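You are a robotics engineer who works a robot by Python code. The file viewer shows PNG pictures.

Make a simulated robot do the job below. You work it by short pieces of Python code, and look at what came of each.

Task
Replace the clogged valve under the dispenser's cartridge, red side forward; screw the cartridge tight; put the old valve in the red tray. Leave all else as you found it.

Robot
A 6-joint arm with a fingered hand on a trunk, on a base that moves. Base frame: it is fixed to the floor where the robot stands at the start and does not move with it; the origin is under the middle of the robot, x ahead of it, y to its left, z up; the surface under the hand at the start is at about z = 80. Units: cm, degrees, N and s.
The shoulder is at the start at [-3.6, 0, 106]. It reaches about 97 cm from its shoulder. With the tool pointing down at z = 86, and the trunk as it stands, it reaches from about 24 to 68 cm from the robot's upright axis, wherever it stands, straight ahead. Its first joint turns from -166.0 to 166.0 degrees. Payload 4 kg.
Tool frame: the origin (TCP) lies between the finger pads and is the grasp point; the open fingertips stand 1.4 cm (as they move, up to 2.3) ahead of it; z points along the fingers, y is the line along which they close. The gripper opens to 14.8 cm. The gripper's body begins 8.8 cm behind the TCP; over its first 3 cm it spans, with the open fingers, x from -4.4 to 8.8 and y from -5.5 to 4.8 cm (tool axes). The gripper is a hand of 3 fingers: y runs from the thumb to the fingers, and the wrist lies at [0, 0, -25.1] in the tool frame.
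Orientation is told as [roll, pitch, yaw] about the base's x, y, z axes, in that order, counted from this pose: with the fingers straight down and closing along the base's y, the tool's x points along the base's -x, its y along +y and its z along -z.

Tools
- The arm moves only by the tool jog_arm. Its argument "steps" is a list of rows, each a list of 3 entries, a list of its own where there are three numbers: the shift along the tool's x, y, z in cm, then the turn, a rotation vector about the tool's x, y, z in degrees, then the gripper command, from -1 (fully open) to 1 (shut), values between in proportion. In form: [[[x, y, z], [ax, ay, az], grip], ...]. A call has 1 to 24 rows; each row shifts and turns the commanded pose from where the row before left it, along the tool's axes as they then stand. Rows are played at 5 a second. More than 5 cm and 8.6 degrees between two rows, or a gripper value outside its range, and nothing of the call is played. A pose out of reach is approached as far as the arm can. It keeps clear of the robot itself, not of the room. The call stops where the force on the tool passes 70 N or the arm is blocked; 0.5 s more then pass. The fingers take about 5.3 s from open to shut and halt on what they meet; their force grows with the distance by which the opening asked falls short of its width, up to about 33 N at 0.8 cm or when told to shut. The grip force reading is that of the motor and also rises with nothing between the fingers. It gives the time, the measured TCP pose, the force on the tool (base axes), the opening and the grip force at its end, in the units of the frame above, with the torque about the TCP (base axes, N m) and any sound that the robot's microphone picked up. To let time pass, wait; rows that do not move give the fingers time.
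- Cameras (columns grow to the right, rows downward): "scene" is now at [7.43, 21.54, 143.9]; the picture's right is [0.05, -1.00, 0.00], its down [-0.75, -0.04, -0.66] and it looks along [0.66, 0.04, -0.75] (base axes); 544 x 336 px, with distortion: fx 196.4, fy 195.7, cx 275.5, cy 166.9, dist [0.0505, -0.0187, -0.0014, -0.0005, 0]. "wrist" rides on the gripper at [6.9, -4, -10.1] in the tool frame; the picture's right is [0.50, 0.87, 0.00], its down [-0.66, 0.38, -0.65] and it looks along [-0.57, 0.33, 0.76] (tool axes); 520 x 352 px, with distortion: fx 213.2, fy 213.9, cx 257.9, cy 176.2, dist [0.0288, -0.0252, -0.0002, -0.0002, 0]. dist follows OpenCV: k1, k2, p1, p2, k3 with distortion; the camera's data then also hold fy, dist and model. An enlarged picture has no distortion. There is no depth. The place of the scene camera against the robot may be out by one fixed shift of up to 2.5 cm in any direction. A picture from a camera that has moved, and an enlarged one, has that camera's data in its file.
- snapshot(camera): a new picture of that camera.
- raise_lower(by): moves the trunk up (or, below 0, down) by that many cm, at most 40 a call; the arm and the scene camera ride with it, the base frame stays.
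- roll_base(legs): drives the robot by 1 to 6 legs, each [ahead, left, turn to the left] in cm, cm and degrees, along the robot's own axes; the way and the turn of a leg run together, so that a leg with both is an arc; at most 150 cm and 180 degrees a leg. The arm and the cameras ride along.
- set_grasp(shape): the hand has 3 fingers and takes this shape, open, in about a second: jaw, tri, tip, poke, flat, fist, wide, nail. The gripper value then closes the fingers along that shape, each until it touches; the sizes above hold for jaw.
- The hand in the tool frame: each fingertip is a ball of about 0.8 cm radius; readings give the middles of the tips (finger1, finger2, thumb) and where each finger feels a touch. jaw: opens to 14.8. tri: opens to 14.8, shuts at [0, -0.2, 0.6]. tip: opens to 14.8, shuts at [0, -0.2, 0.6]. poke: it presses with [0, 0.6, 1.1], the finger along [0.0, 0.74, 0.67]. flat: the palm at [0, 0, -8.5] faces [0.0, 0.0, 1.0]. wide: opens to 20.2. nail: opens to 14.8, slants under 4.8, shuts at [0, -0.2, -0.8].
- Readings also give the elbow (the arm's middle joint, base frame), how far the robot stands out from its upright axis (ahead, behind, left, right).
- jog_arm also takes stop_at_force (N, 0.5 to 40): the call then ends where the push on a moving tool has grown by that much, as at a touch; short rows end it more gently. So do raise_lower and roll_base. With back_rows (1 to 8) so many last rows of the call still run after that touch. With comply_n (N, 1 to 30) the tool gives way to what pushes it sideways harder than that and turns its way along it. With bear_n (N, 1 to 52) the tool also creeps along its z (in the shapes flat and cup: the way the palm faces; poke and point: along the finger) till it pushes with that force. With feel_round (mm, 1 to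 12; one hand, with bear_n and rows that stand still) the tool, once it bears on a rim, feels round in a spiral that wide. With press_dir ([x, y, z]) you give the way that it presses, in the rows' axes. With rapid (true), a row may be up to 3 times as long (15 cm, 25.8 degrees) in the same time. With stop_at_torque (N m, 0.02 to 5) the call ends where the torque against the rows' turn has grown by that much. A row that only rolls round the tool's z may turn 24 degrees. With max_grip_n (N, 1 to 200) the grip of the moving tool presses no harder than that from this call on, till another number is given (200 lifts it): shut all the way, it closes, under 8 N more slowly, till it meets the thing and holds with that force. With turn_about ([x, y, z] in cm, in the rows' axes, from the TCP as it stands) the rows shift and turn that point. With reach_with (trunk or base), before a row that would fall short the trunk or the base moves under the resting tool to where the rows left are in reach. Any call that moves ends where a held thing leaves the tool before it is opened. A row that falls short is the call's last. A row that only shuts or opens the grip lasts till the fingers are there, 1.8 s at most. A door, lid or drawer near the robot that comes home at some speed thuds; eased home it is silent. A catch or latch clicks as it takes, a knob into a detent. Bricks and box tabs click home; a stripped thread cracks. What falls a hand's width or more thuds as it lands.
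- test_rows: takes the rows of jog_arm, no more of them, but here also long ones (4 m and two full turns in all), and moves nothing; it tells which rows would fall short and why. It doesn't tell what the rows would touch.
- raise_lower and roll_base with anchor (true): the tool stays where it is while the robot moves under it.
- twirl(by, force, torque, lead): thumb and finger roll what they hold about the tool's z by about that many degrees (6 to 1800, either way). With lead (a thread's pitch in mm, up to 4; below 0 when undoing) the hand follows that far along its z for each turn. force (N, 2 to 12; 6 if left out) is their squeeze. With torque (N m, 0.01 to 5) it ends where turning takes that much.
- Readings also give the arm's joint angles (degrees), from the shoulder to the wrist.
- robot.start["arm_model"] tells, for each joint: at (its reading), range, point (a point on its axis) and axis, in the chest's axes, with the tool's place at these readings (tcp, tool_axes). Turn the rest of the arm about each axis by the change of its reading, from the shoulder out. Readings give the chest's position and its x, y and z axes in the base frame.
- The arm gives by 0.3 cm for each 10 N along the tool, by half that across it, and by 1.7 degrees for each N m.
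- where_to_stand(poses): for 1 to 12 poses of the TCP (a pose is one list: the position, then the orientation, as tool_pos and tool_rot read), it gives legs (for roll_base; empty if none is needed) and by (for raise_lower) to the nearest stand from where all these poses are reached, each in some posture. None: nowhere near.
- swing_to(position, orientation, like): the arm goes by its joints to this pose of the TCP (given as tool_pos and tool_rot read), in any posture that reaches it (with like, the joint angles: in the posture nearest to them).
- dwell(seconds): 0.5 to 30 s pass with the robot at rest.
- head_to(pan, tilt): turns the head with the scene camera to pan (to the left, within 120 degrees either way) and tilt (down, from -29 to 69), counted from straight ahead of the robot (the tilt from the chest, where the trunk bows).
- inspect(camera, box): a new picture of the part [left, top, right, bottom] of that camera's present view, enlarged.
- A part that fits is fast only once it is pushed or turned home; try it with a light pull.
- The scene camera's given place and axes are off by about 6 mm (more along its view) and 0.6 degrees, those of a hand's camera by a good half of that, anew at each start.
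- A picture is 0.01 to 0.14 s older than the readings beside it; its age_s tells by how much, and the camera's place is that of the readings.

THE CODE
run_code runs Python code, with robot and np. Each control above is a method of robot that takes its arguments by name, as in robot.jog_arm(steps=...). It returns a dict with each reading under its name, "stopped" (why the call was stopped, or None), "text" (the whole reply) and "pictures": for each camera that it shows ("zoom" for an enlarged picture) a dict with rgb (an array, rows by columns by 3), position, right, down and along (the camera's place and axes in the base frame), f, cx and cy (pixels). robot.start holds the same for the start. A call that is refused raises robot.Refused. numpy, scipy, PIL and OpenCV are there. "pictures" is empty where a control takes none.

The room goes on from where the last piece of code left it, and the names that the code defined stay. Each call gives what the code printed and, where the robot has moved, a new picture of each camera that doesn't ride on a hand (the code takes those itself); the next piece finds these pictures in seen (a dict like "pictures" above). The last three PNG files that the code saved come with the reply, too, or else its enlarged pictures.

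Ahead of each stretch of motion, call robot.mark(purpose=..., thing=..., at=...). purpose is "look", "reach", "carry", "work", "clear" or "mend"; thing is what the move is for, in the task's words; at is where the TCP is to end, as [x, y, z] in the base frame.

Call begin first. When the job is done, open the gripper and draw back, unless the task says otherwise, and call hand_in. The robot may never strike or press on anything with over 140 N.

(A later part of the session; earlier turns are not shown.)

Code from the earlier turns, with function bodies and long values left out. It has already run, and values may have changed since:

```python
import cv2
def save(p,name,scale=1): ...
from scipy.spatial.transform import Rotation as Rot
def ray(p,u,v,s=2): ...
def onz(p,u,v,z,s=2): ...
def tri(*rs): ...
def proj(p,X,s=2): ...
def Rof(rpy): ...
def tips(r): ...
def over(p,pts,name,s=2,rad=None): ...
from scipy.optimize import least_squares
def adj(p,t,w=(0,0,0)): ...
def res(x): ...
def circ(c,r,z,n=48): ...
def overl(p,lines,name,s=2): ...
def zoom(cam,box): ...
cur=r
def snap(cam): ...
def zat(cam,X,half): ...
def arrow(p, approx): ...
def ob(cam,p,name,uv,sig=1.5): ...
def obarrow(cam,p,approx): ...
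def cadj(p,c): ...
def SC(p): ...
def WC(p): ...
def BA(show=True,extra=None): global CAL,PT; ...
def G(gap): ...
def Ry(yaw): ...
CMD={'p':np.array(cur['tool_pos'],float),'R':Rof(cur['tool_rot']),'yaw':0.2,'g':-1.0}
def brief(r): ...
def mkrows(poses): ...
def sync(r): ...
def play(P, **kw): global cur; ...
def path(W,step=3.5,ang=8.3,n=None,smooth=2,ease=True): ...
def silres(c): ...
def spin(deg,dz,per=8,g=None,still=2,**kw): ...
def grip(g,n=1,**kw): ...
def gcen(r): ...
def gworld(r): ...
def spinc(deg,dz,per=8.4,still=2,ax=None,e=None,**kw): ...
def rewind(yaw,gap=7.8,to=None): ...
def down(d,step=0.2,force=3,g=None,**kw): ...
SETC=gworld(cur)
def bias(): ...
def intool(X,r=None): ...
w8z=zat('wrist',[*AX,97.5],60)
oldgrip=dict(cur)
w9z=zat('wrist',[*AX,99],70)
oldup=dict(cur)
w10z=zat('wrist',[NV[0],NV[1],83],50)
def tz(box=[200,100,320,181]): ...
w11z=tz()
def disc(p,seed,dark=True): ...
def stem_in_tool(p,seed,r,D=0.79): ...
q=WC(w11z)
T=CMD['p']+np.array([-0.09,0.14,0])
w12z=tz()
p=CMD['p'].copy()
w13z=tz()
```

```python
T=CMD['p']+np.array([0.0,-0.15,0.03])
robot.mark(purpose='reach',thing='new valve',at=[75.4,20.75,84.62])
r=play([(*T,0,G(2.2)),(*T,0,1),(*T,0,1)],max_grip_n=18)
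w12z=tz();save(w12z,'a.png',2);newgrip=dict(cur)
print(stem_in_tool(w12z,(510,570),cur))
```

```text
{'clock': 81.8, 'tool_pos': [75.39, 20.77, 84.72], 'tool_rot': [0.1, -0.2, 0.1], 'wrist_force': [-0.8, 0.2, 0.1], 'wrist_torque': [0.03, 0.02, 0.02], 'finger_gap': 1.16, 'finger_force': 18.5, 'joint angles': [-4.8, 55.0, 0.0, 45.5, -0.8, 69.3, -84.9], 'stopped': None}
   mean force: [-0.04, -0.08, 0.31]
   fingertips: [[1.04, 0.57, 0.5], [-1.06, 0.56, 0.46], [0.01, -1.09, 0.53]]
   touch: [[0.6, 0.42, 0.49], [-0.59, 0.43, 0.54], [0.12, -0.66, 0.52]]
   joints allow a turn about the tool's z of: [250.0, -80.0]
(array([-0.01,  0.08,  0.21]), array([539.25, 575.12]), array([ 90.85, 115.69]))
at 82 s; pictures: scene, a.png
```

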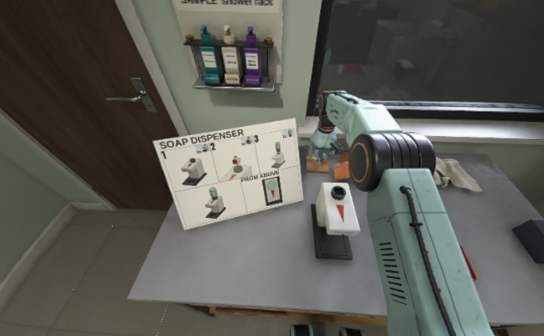

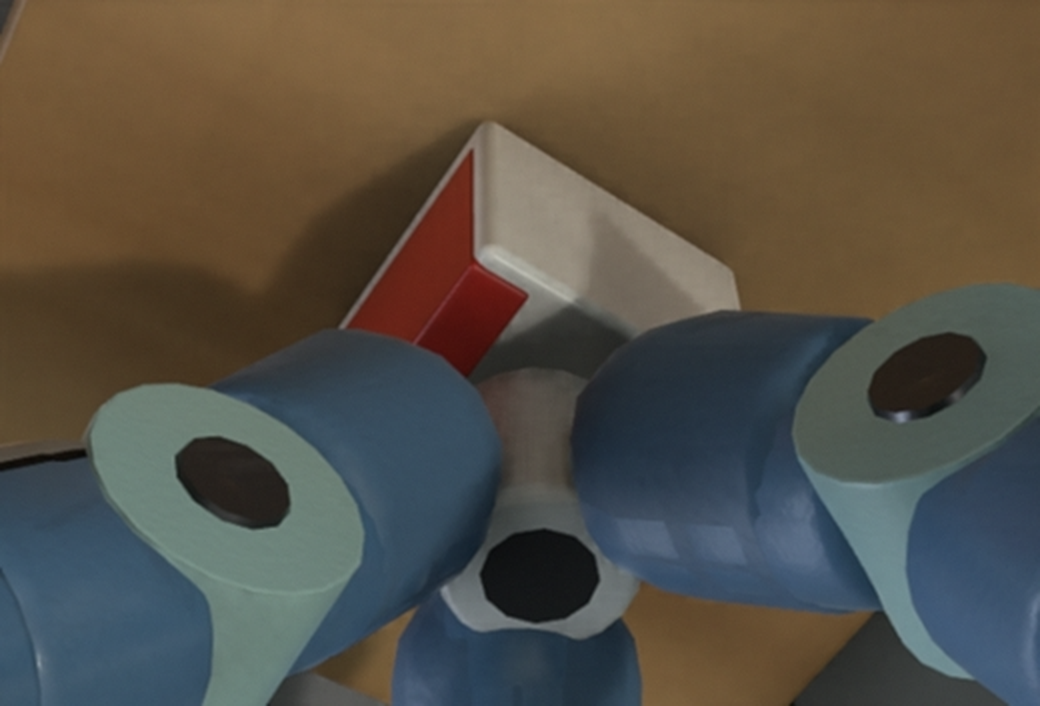

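```python
from scipy.ndimage import map_coordinates
def edgepts(p,a,b,n=14,w=4):
    # subpixel edge points near the 2x-picture segment a-b
    im=cv2.GaussianBlur(p['rgb'].astype(np.float32),(0,0),0.7)
    a=(np.array(a,float)+.5)/2-.5;b=(np.array(b,float)+.5)/2-.5;t=(b-a)/np.linalg.norm(b-a);nn=np.array([-t[1],t[0]]);out=[]
    for s_ in np.linspace(0,1,n):
        ks=np.linspace(-w/2,w/2,41);Q=a+(b-a)*s_+ks[:,None]*nn
        d=sum(np.gradient(map_coordinates(im[...,c],[Q[:,1],Q[:,0]],order=3))**2 for c in range(3))**2
        out.append((a+(b-a)*s_+nn*(d@ks)/d.sum()+.5)*2-.5)
    return np.array(out)
def model(m):
    hx,ys,yt,zt,zb,ab,zbb=m
    pts={'disc':(0,0,0),'rb':(-hx,-ys,zb),'re':(-hx,-ys,zt),'rt':(-hx,-yt,zt),'rt2':(hx,-yt,zt),'re2':(hx,-ys,zt)}
    lines={'rtl':((-1,-yt,zt),(1,-yt,zt)),'rbl':((-1,-ys,zb),(1,-ys,zb)),'rv':((-hx,-ys,zb),(-hx,-ys,zt)),'bx':((-ab,-1,zbb),(-ab,1,zbb)),'by':((-1,-ab,zbb),(1,-ab,zbb))}
    return pts,lines
def vres(q,Rv,t,m,F):
    pts,lines=model(m);out=[]
    for k,v in F.items():
        if k in pts: out+=list((proj(q,Rv@np.array(pts[k])+t)-v)/(0.7 if k=='disc' else 1.5))
        elif k in lines:
            a,b=[proj(q,Rv@np.array(e)+t) for e in lines[k]];d=(b-a)/np.linalg.norm(b-a);out+=list(((v-a)@np.array([-d[1],d[0]]))/1.5)
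        elif k=='size': out.append((0.79*q['f']*2/((t-q['position'])@q['along'])-v)/0.5)
    return out
F11={'disc':(530.5,595),'size':118.96,'rb':(459,168),'re':(455,281),'rt':(511,313),'rt2':(372,526),'re2':(316,501),'rtl':edgepts(w11z,(504,324),(380,515)),'rbl':edgepts(w11z,(452,178),(355,335),w=3),'rv':edgepts(w11z,(459,180),(455,272)),'bx':edgepts(w11z,(492,146),(720,268))}
c10,a10=disc(w10z,(554,447))
F10={'disc':c10,'size':max(a10),'rb':(485,56),'re':(481,148),'rt':(535,180),'rt2':(398,409),'re2':(343,382),'rtl':edgepts(w10z,(529,190),(404,399)),'rbl':edgepts(w10z,(479,66),(365,266),w=3),'rv':edgepts(w10z,(485,66),(481,140)),'bx':edgepts(w10z,(518,36),(745,167))}
def f(x):
    o=[]
    for p_,F,y in ((w11z,F11,x[7:11]),(w10z,F10,x[11:15])): o+=vres(WC(p_),Rot.from_euler('z',y[3],degrees=True).as_matrix(),y[:3],x[:7],F)
    return o
s_=least_squares(f,[1.04,1.21,.73,-1.5,-3.3,1.17,-3.47,75.4,20.7,84.55,0,75.4,20.7,84.55,0]);print(s_.x,s_.cost);VM=s_.x[:7]
def vpose(p,F,x0):
    s_=least_squares(lambda x:vres(WC(p),Rot.from_euler('zxy',x[3:],degrees=True).as_matrix(),x[:3],VM,F),x0)
    print('top',s_.x[:3],'yaw,tiltx,tilty',s_.x[3:],'cost',round(s_.cost,1),'sd',np.sqrt(np.diag(np.linalg.inv(s_.jac.T@s_.jac))))
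    Rv=Rot.from_euler('zxy',s_.x[3:],degrees=True).as_matrix();print('bottom',s_.x[:3]+Rv@[0,0,VM[6]]);return s_.x[:3],Rv
F12={'disc':(539.25,575.1),'size':115.7,'rb':(473,150),'re':(474,263),'rt':(528,296),'rtl':edgepts(w12z,(522,305),(475,367)),'rbl':edgepts(w12z,(466,160),(355,318)),'rv':edgepts(w12z,(473,160),(474,255)),'bx':edgepts(w12z,(505,127),(725,263))}
tv,Rv=vpose(w12z,F12,[75.4,20.7,84.55,0,0,0])
```

```text
[ 1.04  1.21  0.74 -1.46 -3.17  1.17 -3.5  75.43 20.82 84.54 -0.05 75.46 20.76 84.5   0.04] 8.290807805529596
top [75.37 20.83 84.55] yaw,tiltx,tilty [-3.83 -1.44  0.45] cost 4.9 sd [0.02 0.01 0.03 0.12 0.14 0.18]
bottom [75.34 20.74 81.05]
at 82 s; pictures: none, as the robot has not moved
```

```python
SK=np.array([50.3,19.08])
robot.mark(purpose='carry',thing='new valve',at=[*SK,98.9])
p=CMD['p'].copy()
r=play(path([(p[0],p[1],89,0,1),(71,20,98,-22,1),(60,19.3,104.5,-58,1),(51,19.1,103.5,-85,1),(*SK,101.6,-85,1)],step=3.0))
w14z=tz([195,75,325,163]);save(w14z,'a.png',2)
s14=zat('scene',[50.3,19.1,99],45); save(s14,'b.png',2)
```

```text
{'clock': 85.1, 'tool_pos': [50.09, 19.15, 101.64], 'tool_rot': [0.2, 0.0, -84.5], 'wrist_force': [0.1, 0.1, 0.6], 'wrist_torque': [-0.02, -0.01, -0.03], 'finger_gap': 1.16, 'finger_force': 18.7, 'joint angles': [-6.0, 3.5, 0.0, 108.0, -1.1, 58.3, 1.2], 'stopped': None}
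   fingertips: [[1.04, 0.57, 0.5], [-1.0, 0.58, 0.47], [0.01, -1.09, 0.53]]
   touch: [[0.67, 0.41, 0.55], [-0.64, 0.4, 0.42], [0.05, -0.66, 0.45]]
   joints allow a turn about the tool's z of: [170.0, -170.0]
at 85 s; pictures: scene, a.png, b.png
```

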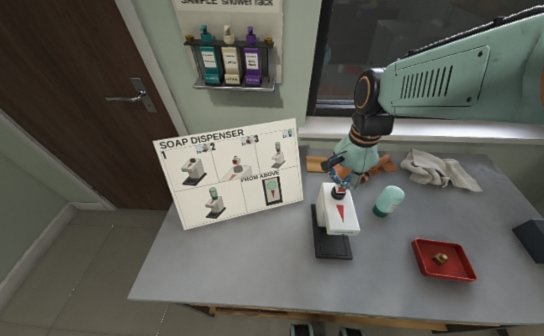

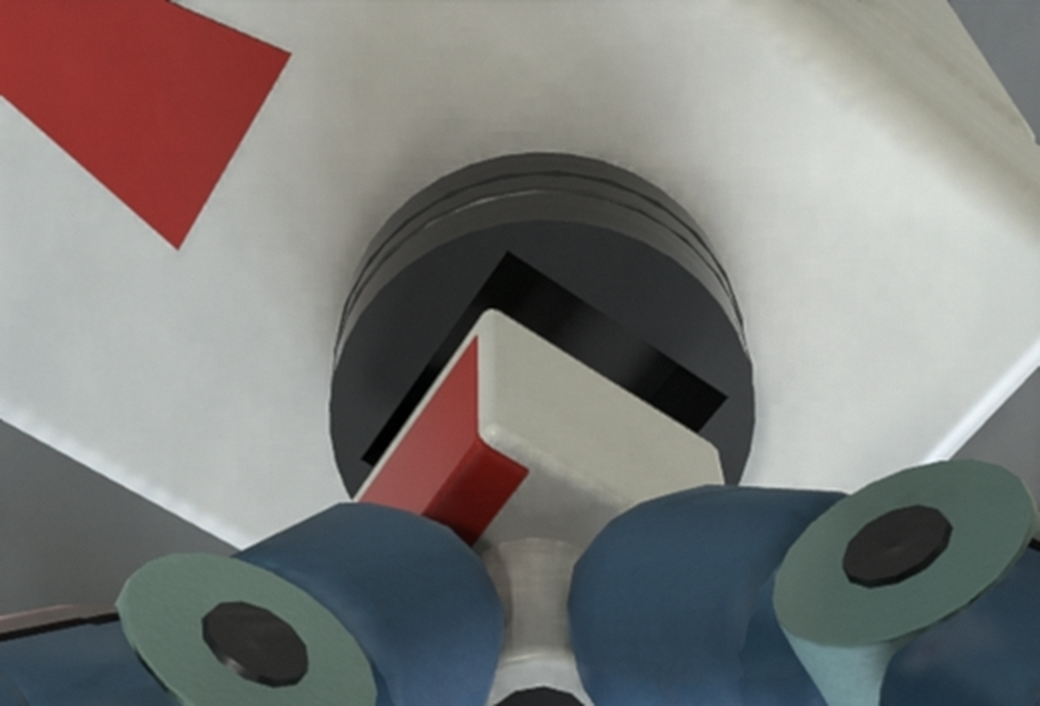

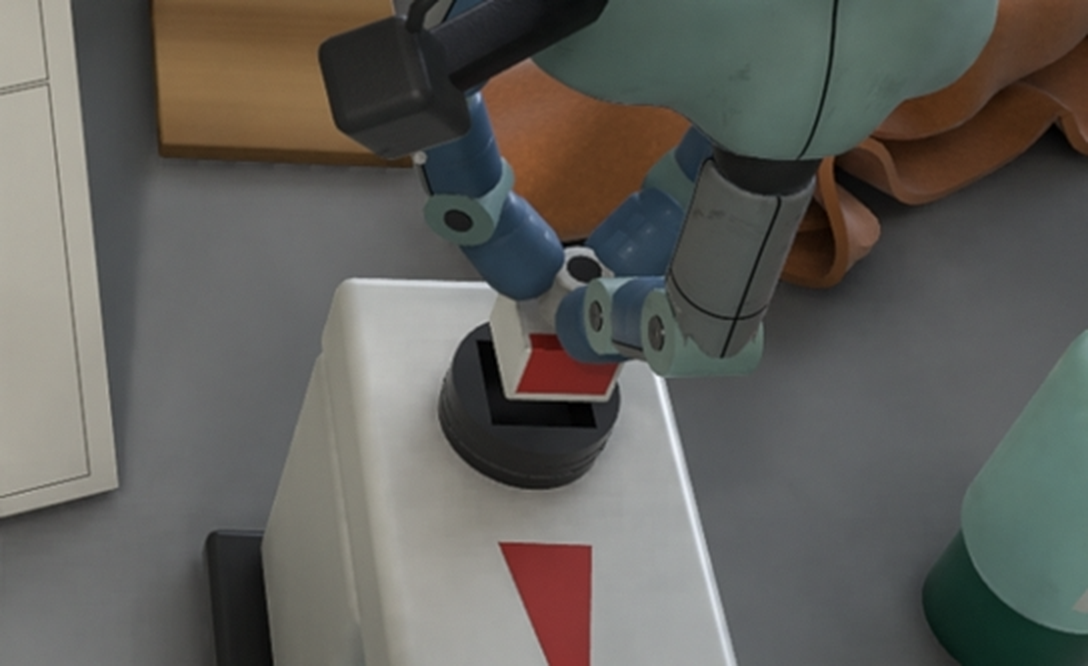

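```python
def valve_now():
    p=tz();c,a=disc(p,(539,575))
    def ln(a,b):
        e=edgepts(p,a,b,w=8);e=edgepts(p,e[1]-(e[2]-e[1]),e[-2]+(e[-2]-e[-3]),w=4);return e
    F={'disc':c,'size':max(a),'rtl':ln((522,305),(475,367)),'rbl':ln((464,164),(355,318)),'rv':ln((473,164),(474,255)),'bx':ln((505,127),(725,263))}
    e=ln((482,268),(520,291))
    def isect(A,B):
        L=[]
        for E in (A,B):
            m=E.mean(0);n=np.linalg.svd(E-m)[2][1];L.append((n,n@m))
        return np.linalg.solve(np.array([L[0][0],L[1][0]]),[L[0][1],L[1][1]])
    F['rb']=isect(F['rbl'],F['rv']);F['re']=isect(e,F['rv']);F['rt']=isect(e,F['rtl'])
    print({k:F[k] for k in ('disc','size','rb','re','rt')})
    return p,F,vpose(p,F,[*(np.array(cur['tool_pos'])-[0,0,.17]),-89,0,0])
p_,F,(tv,Rv)=valve_now();save(p_,'a.png',2)
def sock(q,U):
    C=np.array([[-1.245,1.245,0],[1.245,1.245,0],[-1.245,-1.245,0]])
    s_=least_squares(lambda x:np.r_[np.ravel([proj(q,Rot.from_euler('z',x[3],degrees=True).apply(c)+x[:3])-u for c,u in zip(C,U)]),(x[2]-96.8)/.08],[50.3,19.1,96.8,1]);print('socket',s_.x,s_.cost);return s_.x
k=sock(WC(w14z),[(508,251),(728,397),(360,458)])
qs=SC(s14);ks=sock(qs,[(492,424),(476,339),(597,428)])
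pts,_=model(VM)
for n in ('disc','rb','re'):print(n,proj(qs,Rv@np.array(pts[n])+tv-k[:3]+ks[:3]))
print('rb2',proj(qs,Rv@(np.array(pts['rb'])*[-1,1,1])+tv-k[:3]+ks[:3]))
```

```text
{'disc': array([540.  , 575.68]), 'size': np.float64(117.56649017333984), 'rb': array([473.68, 144.  ]), 're': array([474.57, 260.9 ]), 'rt': array([530.94, 294.63])}
top [ 50.2   19.11 101.6 ] yaw,tiltx,tilty [-89.22   0.18   1.71] cost 6.2 sd [0.01 0.02 0.03 0.12 0.16 0.15]
bottom [50.1  19.12 98.1 ]
socket [50.39 19.04 96.81  0.84] 0.14510361310630218
socket [50.37 19.01 96.79  0.88] 0.11918818795070629
disc [584.91 268.93]
rb [514.65 393.52]
re [532.1  349.18]
rb2 [605.41 397.09]
at 85 s; pictures: a.png
```

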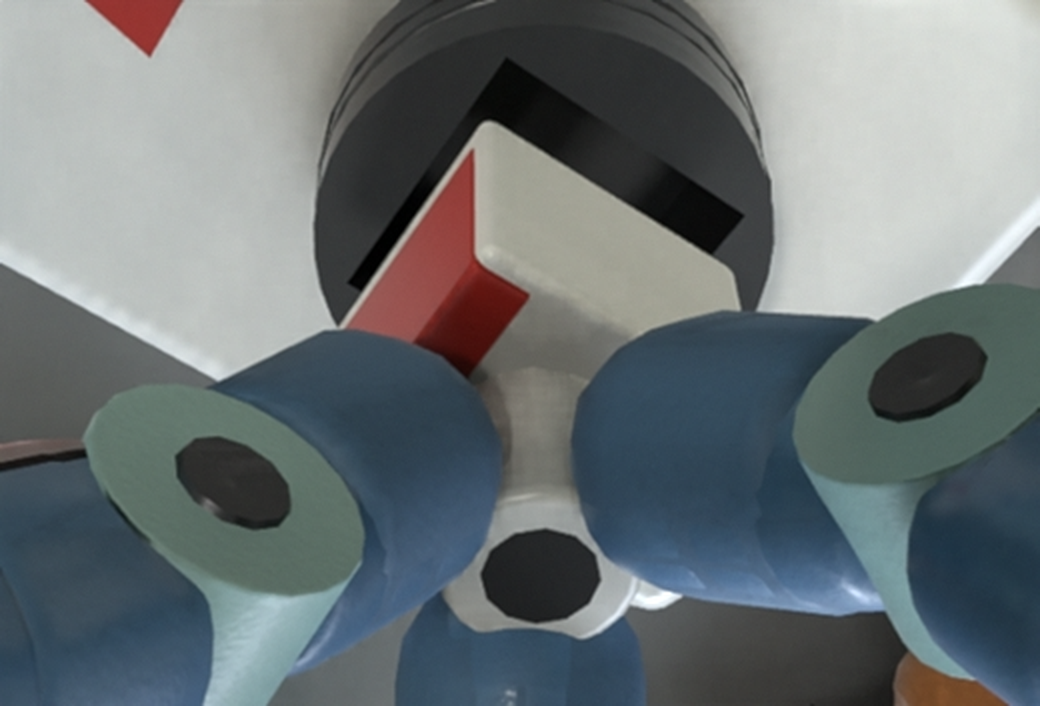

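```python
TILT=Rot.from_euler('y',-1.6,degrees=True).as_matrix()
def Ry(yaw): return TILT@Rof([0,0,yaw])
robot.mark(purpose='carry',thing='new valve',at=[*SK,98.9])
p=CMD['p'].copy()
r=play([(p[0]+.12,p[1]-.02,p[2]-.5,-85,1),(p[0]+.16,p[1]-.03,p[2]-.95,-85,1)],stop_at_force=2)
p_,F,(tv,Rv)=valve_now();save(p_,'a.png',2)
s15=zat('scene',[50.3,19.1,99],45); save(s15,'b.png',2)
```

```text
{'clock': 86.0, 'tool_pos': [50.26, 19.17, 100.63], 'tool_rot': [1.8, 0.0, -84.8], 'wrist_force': [0.5, -0.1, -0.8], 'wrist_torque': [0.04, -0.02, 0.01], 'finger_gap': 1.16, 'finger_force': 18.5, 'joint angles': [-6.0, 3.6, 0.0, 109.7, -1.2, 55.0, 1.6], 'stopped': None}
   fingertips: [[1.04, 0.57, 0.5], [-1.0, 0.58, 0.47], [0.01, -1.09, 0.53]]
   touch: [[0.61, 0.37, 0.52], [-0.61, 0.42, 0.53], [0.08, -0.62, 0.51]]
   joints allow a turn about the tool's z of: [170.0, -170.0]
{'disc': array([540.14, 574.91]), 'size': np.float64(117.72819519042969), 'rb': array([471.44, 147.15]), 're': array([472.54, 261.25]), 'rt': array([529.1 , 293.79])}
top [ 50.41  19.03 100.62] yaw,tiltx,tilty [-89.02   0.37   0.26] cost 13.1 sd [0.01 0.02 0.03 0.12 0.17 0.15]
bottom [50.39 19.05 97.12]
at 86 s; pictures: scene, a.png, b.png
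```

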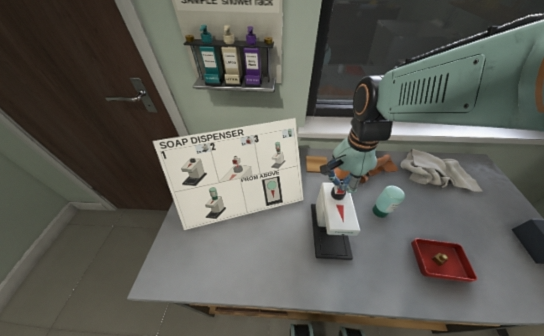

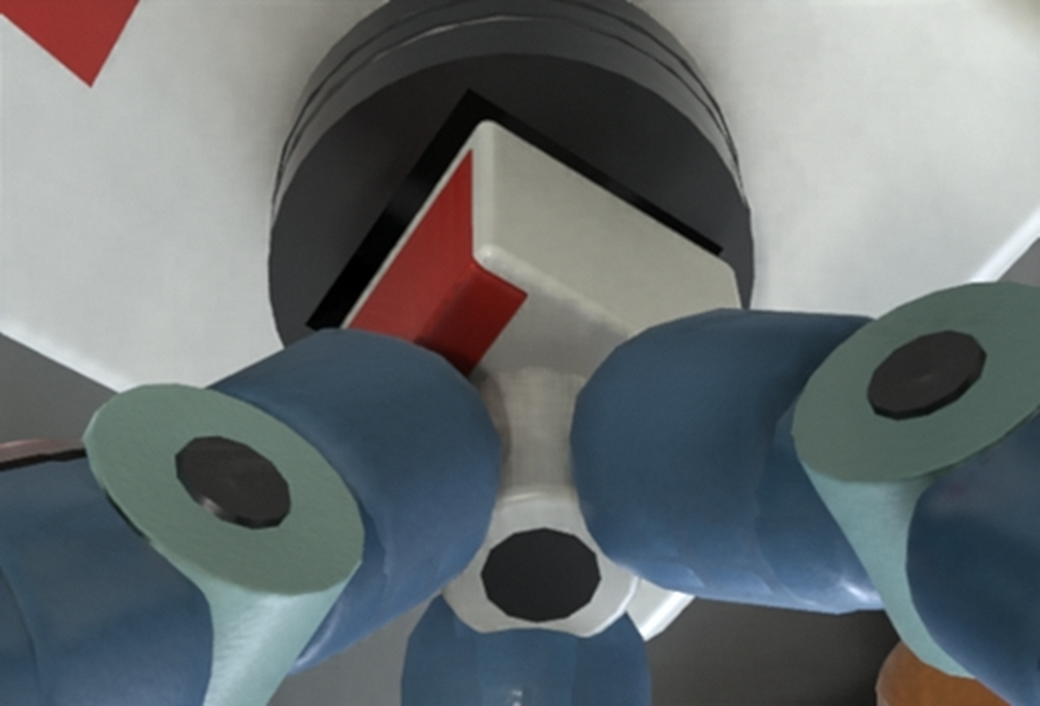

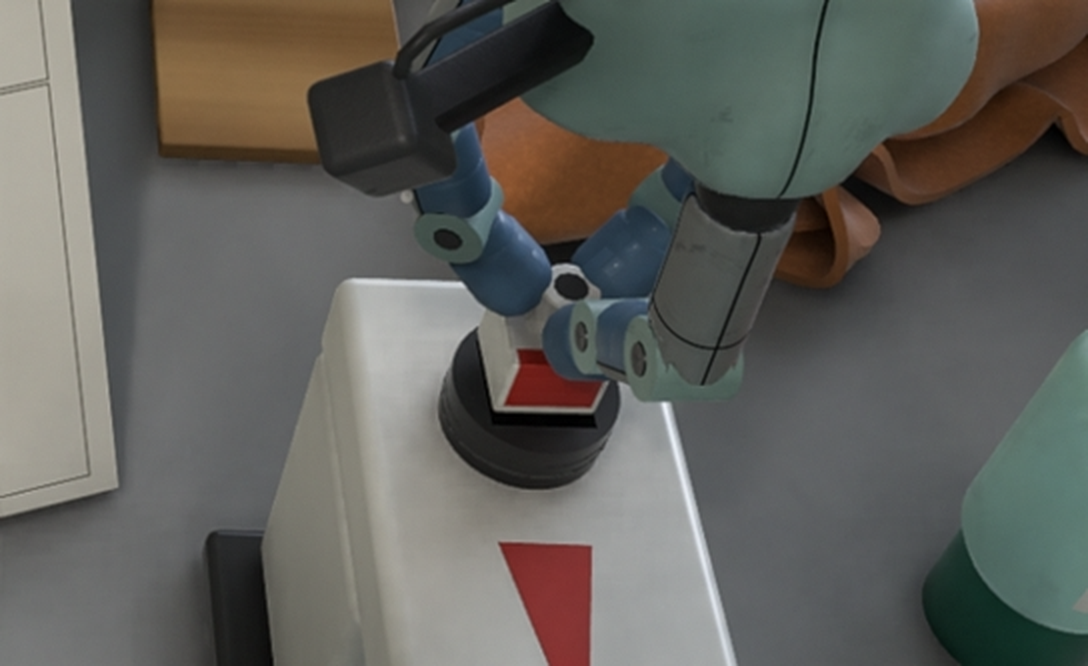

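```python
q=WC(p_)
a=onz(q,470,89,96.8);b=onz(q,305,323,96.8);c=onz(q,723,251,96.8);print(a,b,c,(b+c)/2,np.linalg.norm(a-b),np.linalg.norm(a-c))
k=sock(q,[(470,89),(723,251),(305,323)])
qs=SC(s15);ks=sock(qs,[(492,424),(476,339),(597,428)])
qs2=dict(qs);qs2['position']=qs['position']+k[:3]-ks[:3]
X,e=tri(ray(q,*F['disc']),ray(qs2,571.5,287));print('top',X-k[:3],e)
X,e=tri(ray(q,471.5,149),ray(qs2,504.5,404.5));print('bottom',X+Rv@(np.array([0,0,VM[6]])-np.array(pts['rb']))-k[:3],e)
```

```text
[49.1  20.18 96.8 ] [49.12 17.7  96.8 ] [51.6 20.2 96.8] [50.36 18.95 96.8 ] 2.483274851665158 2.496615769093104
socket [50.36 18.95 96.8   0.4 ] 0.3443220348220674
socket [50.37 19.   96.79  0.89] 0.11857279182433221
top [0.06 0.07 3.79] [0.01, 0.01]
bottom [0.06 0.07 0.34] [0.02, 0.02]
at 86 s; pictures: none, as the robot has not moved
```

```python
robot.mark(purpose='work',thing='new valve',at=[*SK,98.7])
p=CMD['p'].copy()+[-.05,-.07,0]
r=play([(p[0],p[1],p[2]-d,-85,1) for d in (.08,.18,.3,.42,.55,.7,.9,1.1,1.3,1.5,1.7,1.85,2.0,2.12,2.24,2.36)],stop_at_force=4)
print(CMD['p'])
w16=tz();save(w16,'a.png',2)
s16=zat('scene',[50.3,19.1,99],45); save(s16,'b.png',2)
```

```text
{'clock': 89.7, 'tool_pos': [50.21, 18.91, 98.67], 'tool_rot': [1.8, 0.1, -84.9], 'wrist_force': [0.4, 0.5, 1.6], 'wrist_torque': [0.0, 0.0, -0.01], 'finger_gap': 1.16, 'finger_force': 18.1, 'joint angles': [-5.7, 5.0, 0.0, 111.4, -1.2, 51.8, 1.4], 'stopped': "stopped in row 16: the force on the tool changed by as much as was asked; the commanded pose now lies on the row's line, as far along as the tool got"}
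   fingertips: [[1.04, 0.57, 0.5], [-1.0, 0.58, 0.47], [0.01, -1.09, 0.53]]
   touch: [[0.53, 0.34, 0.54], [-0.56, 0.39, 0.54], [0.14, -0.57, 0.48]]
   joints allow a turn about the tool's z of: [170.0, -170.0]
   stopped in row 16: the force on the tool changed by as much as was asked; the commanded pose now lies on the row's line, as far along as the tool got
[50.41 18.98 98.29]
at 90 s; pictures: scene, a.png, b.png
```

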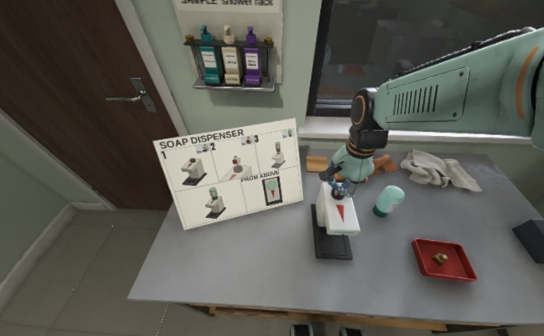

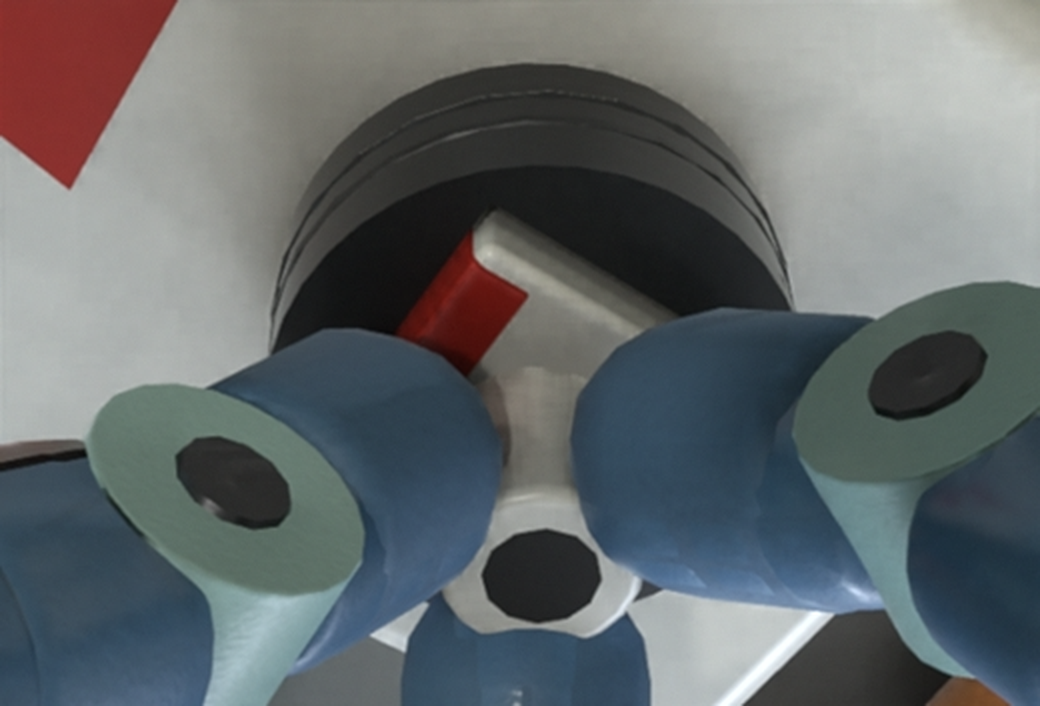

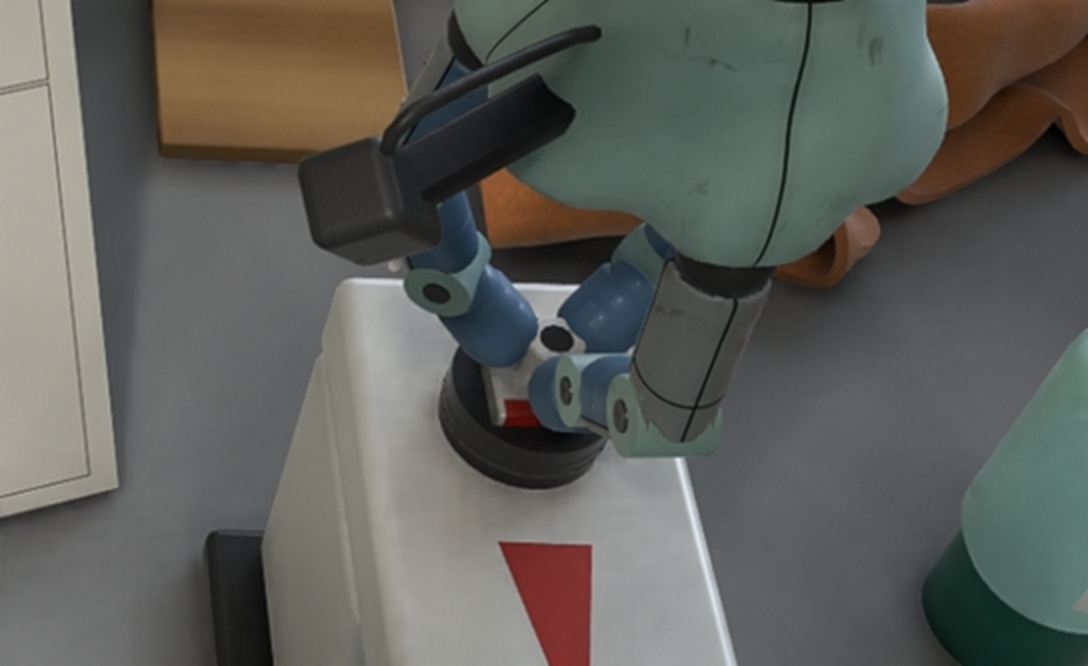

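```python
sync(cur);CMD['R']=Ry(-85);CMD['yaw']=-85
p=CMD['p'].copy()
robot.mark(purpose='clear',thing='new valve',at=[float(p[0]),float(p[1]),102])
r=play([(*p,-85,G(3.0))]*2)
TILT=np.eye(3)
robot.mark(purpose='reach',thing='cartridge',at=[54.22,0.12,88.4])
r=play(path([(p[0],p[1],103,-85,G(6)),(53.6,3,103,-55,G(9)),(54.22,0.12,100,-45,G(9)),(54.22,0.12,96,-45,G(9))],step=2.8))
w17=snap('wrist');w17z=zat('wrist',[54.2,0.1,88],110)
L=[circ(SETC,2.45,80.05),circ(SETC,2.92,84.4),circ(SETC,2.92,91.6),circ(SETC,2.2,92.4)]
overl(WC(w17z),L,'a.png')
s17=zat('scene',[50.3,19.1,97],45); save(s17,'b.png',2)
s17c=zat('scene',[54.2,0,88],50);overl(SC(s17c),L,'c.png')
```

```text
{'clock': 91.0, 'tool_pos': [50.21, 18.9, 98.63], 'tool_rot': [1.7, 0.0, -84.8], 'wrist_force': [0.5, 0.0, 0.2], 'wrist_torque': [0.02, 0.0, 0.04], 'finger_gap': 3.04, 'finger_force': 0.1, 'joint angles': [-5.7, 5.0, 0.0, 111.5, -1.2, 51.8, 1.3], 'stopped': None}
   mean force: [-0.05, 0.23, 0.81]
   fingertips: [[1.96, 1.12, 0.44], [-1.99, 1.04, 0.52], [0.04, -2.3, 0.65]]
   joints allow a turn about the tool's z of: [170.0, -170.0]
{'clock': 93.6, 'tool_pos': [54.28, 0.17, 95.87], 'tool_rot': [0.3, 0.0, -44.8], 'wrist_force': [0.5, -0.9, 0.8], 'wrist_torque': [-0.01, 0.03, -0.02], 'finger_gap': 9.01, 'finger_force': 0.2, 'joint angles': [18.4, 16.3, 0.0, 99.8, 4.2, 54.2, -65.6], 'stopped': None}
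   fingertips: [[4.51, 2.55, 0.63], [-4.6, 2.7, 0.59], [0.0, -5.25, 0.62]]
   joints allow a turn about the tool's z of: [230.0, -100.0]
at 94 s; pictures: scene, a.png, b.png, c.png
```

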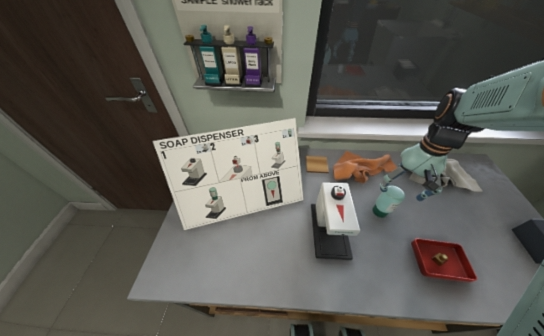

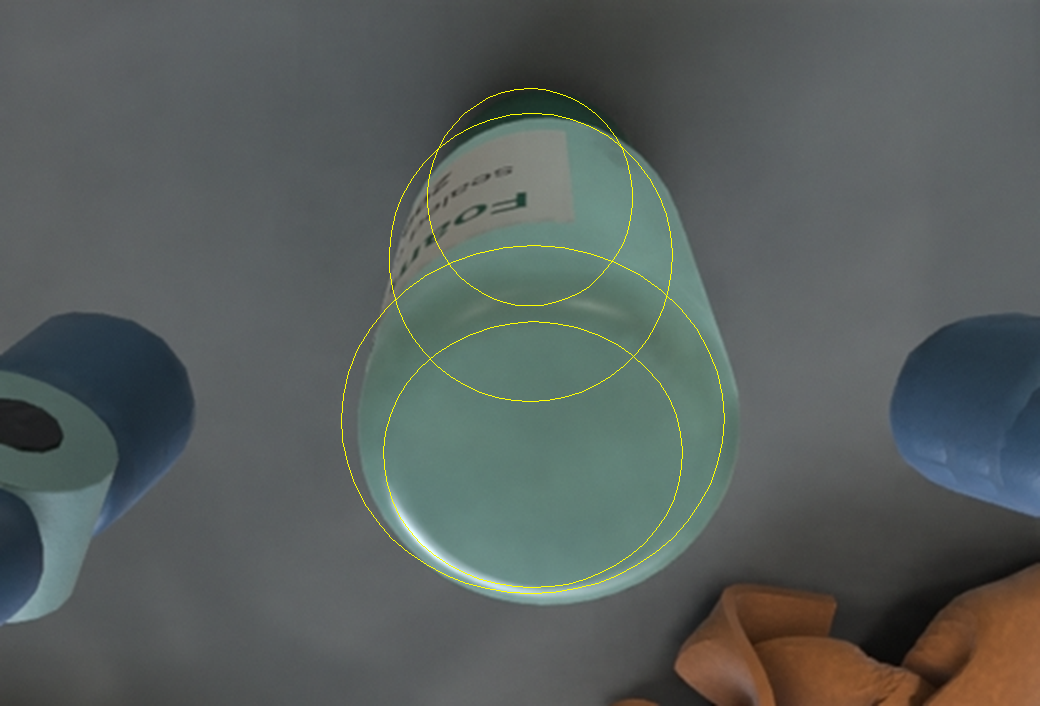

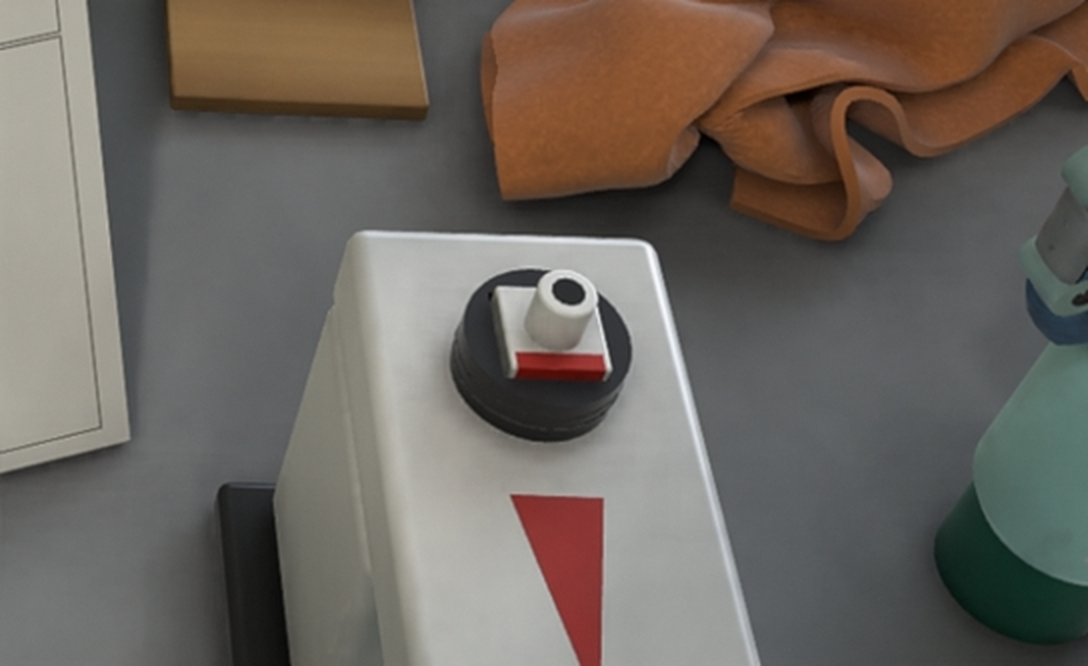

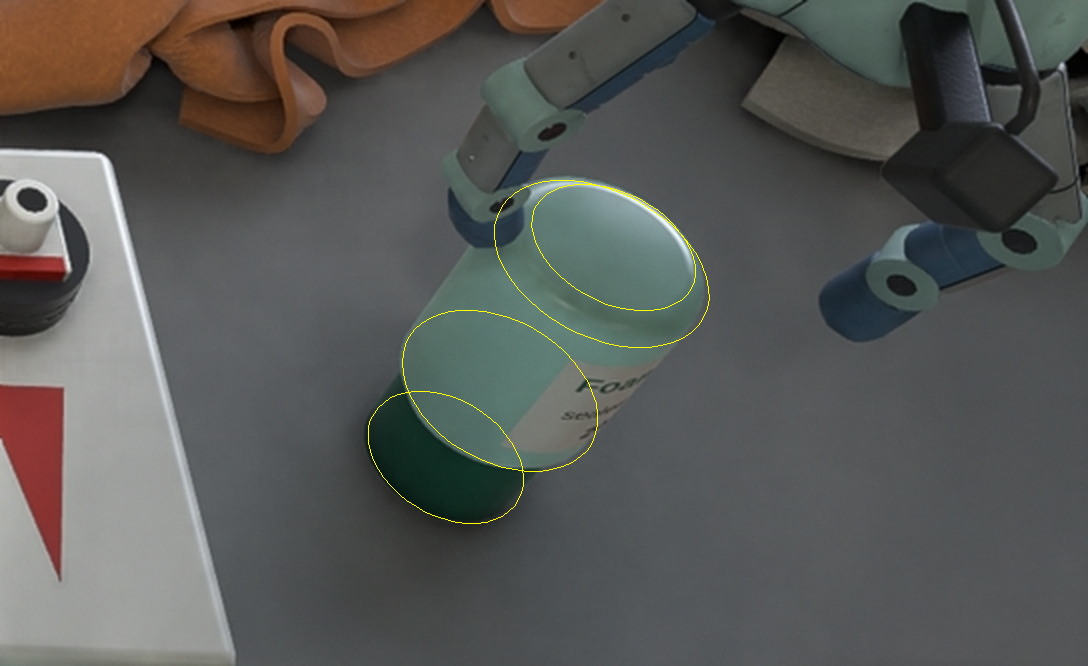

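```python
C2=np.array([54.36,0.38])
T=CMD['p']+np.array([*C2,88.35])-np.array(cur['tool_pos'])
robot.mark(purpose='reach',thing='cartridge',at=[*C2,88.35])
P=path([(*T,-45,G(7.4))],step=2.5)+[(*T,-45,1.0)]*2
r=play(P,max_grip_n=200);print(gcen(r),gworld(r))
w18z=zoom('wrist',[140,60,380,260]);save(w18z,'a.png',2);pickpose=dict(cur)
s18c=zat('scene',[54.2,0,88],50);overl(SC(s18c),L,'c.png')
```

```text
{'clock': 97.2, 'tool_pos': [54.41, 0.38, 88.3], 'tool_rot': [0.3, -0.1, -44.8], 'wrist_force': [0.9, -0.6, -0.3], 'wrist_torque': [0.0, -0.02, -0.02], 'finger_gap': 5.37, 'finger_force': 32.7, 'joint angles': [17.5, 23.0, 0.0, 103.3, 4.7, 43.9, -65.6], 'stopped': None}
   mean force: [-0.01, -0.02, 0.2]
   fingertips: [[2.86, 1.72, 0.59], [-2.8, 1.66, 0.49], [0.01, -3.45, 0.49]]
   touch: [[2.53, 1.5, 0.58], [-2.37, 1.38, 0.45], [0.05, -3.03, 0.5]]
   joints allow a turn about the tool's z of: [230.0, -100.0]
[ 0.05 -0.1   0.  ] [54.3   0.34 88.3 ]
at 97 s; pictures: scene, a.png, c.png
```

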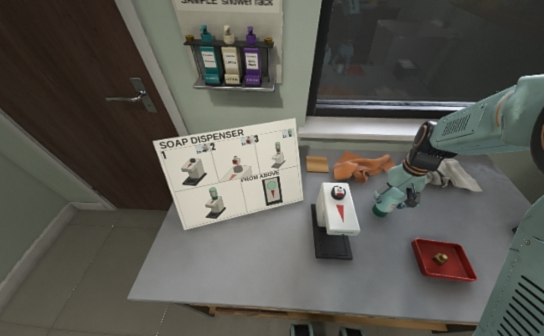

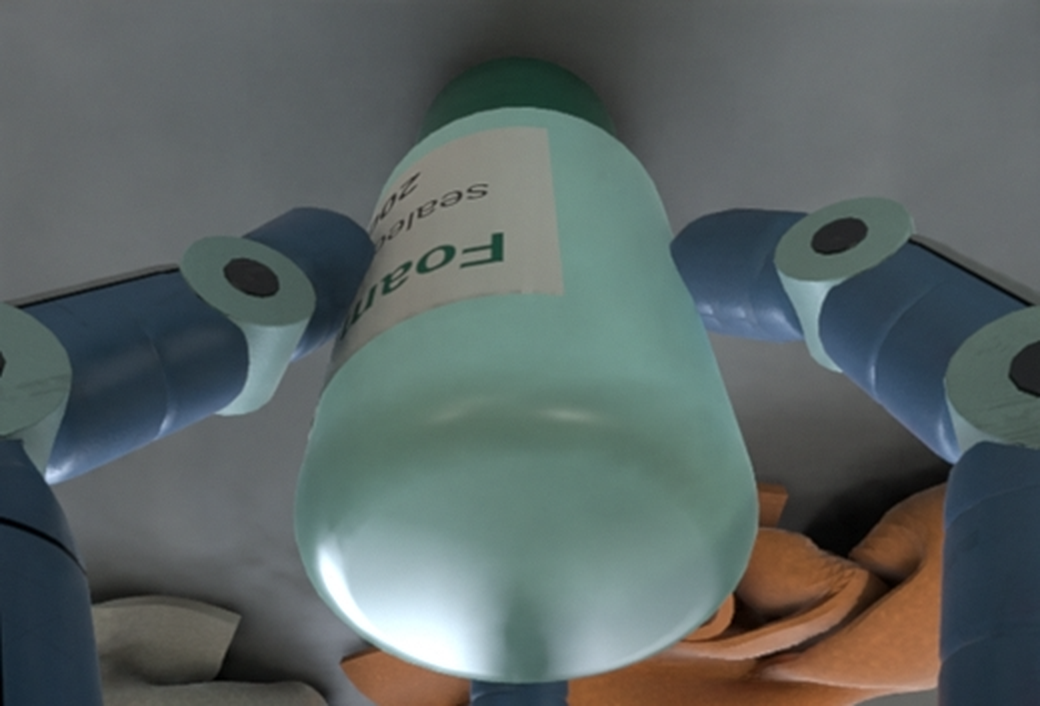

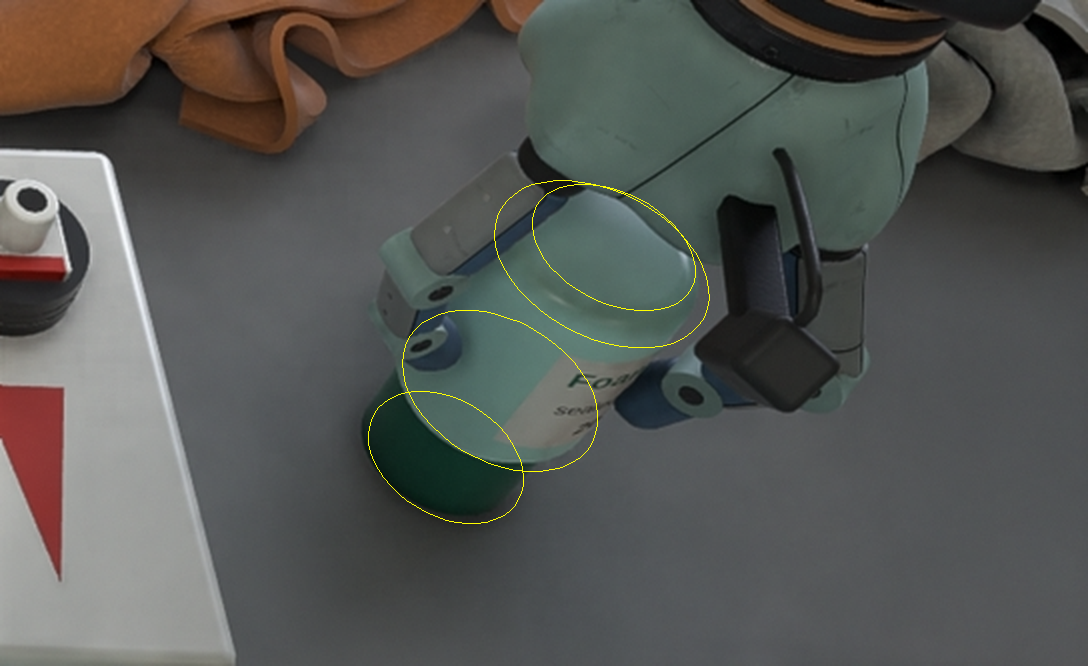

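```python
p=CMD['p'].copy();e=gcen(cur);Y=30
T=np.r_[np.array([50.34,19.05])-(Ry(Y)@e)[:2]]
robot.mark(purpose='carry',thing='cartridge',at=[float(T[0]),float(T[1]),104.2])
P=path([(p[0],p[1],94,-45,1),(53.5,3,111,-10,1),(T[0],T[1]-.5,112,24,1),(*T,109,Y,1),(*T,106.1,Y,1)],step=3.2);print(np.array(P))
r=play(P);print(gcen(r),gworld(r))
w19z=zoom('wrist',[140,60,380,260]);s19=zat('scene',[50.3,19.1,101],52)
g=gworld(r);zb=g[2]-8.25
L=[circ(g,2.45,zb),circ(g,2.92,zb+4.35),circ(g,2.92,zb+11.55),circ([50.36,19.0],2.12,95.25)]
overl(WC(w19z),L,'a.png');overl(SC(s19),L,'b.png')
w19b=zoom('wrist',[215,45,305,106]);save(w19b,'c.png',2)
```

```text
[[ 54.3    0.33  89.97 -45.     1.  ]
 [ 54.27   0.42  92.95 -43.78   1.  ]
 [ 54.18   0.72  95.91 -39.88   1.  ]
 [ 54.06   1.12  98.86 -34.68   1.  ]
 [ 53.93   1.56 101.81 -28.92   1.  ]
 [ 53.79   2.05 104.74 -22.81   1.  ]
 [ 53.5    3.28 107.44 -15.59   1.  ]
 [ 53.08   5.2  109.57  -7.94   1.  ]
 [ 52.55   7.74 110.92  -0.38   1.  ]
 [ 51.97  10.57 111.48   6.43   1.  ]
 [ 51.38  13.49 111.62  12.84   1.  ]
 [ 50.8   16.41 111.54  19.61   1.  ]
 [ 50.33  18.9  110.56  26.89   1.  ]
 [ 50.33  19.16 107.59  30.     1.  ]
 [ 50.33  19.16 106.1   30.     1.  ]]
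{'clock': 100.6, 'tool_pos': [50.37, 19.27, 106.17], 'tool_rot': [0.2, -0.3, 30.2], 'wrist_force': [0.4, -0.5, -1.9], 'wrist_torque': [-0.04, 0.0, 0.0], 'finger_gap': 5.36, 'finger_force': 32.6, 'joint angles': [-6.2, 1.7, 0.0, 102.3, -0.8, 65.9, -113.6], 'stopped': None}
   fingertips: [[2.86, 1.72, 0.59], [-2.76, 1.59, 0.45], [0.01, -3.45, 0.49]]
   touch: [[2.41, 1.46, 0.62], [-2.34, 1.39, 0.5], [0.05, -2.87, 0.57]]
   joints allow a turn about the tool's z of: [280.0, -50.0]
[ 0.09 -0.12  0.  ] [ 50.35  19.12 106.17]
at 101 s; pictures: scene, a.png, b.png, c.png
```

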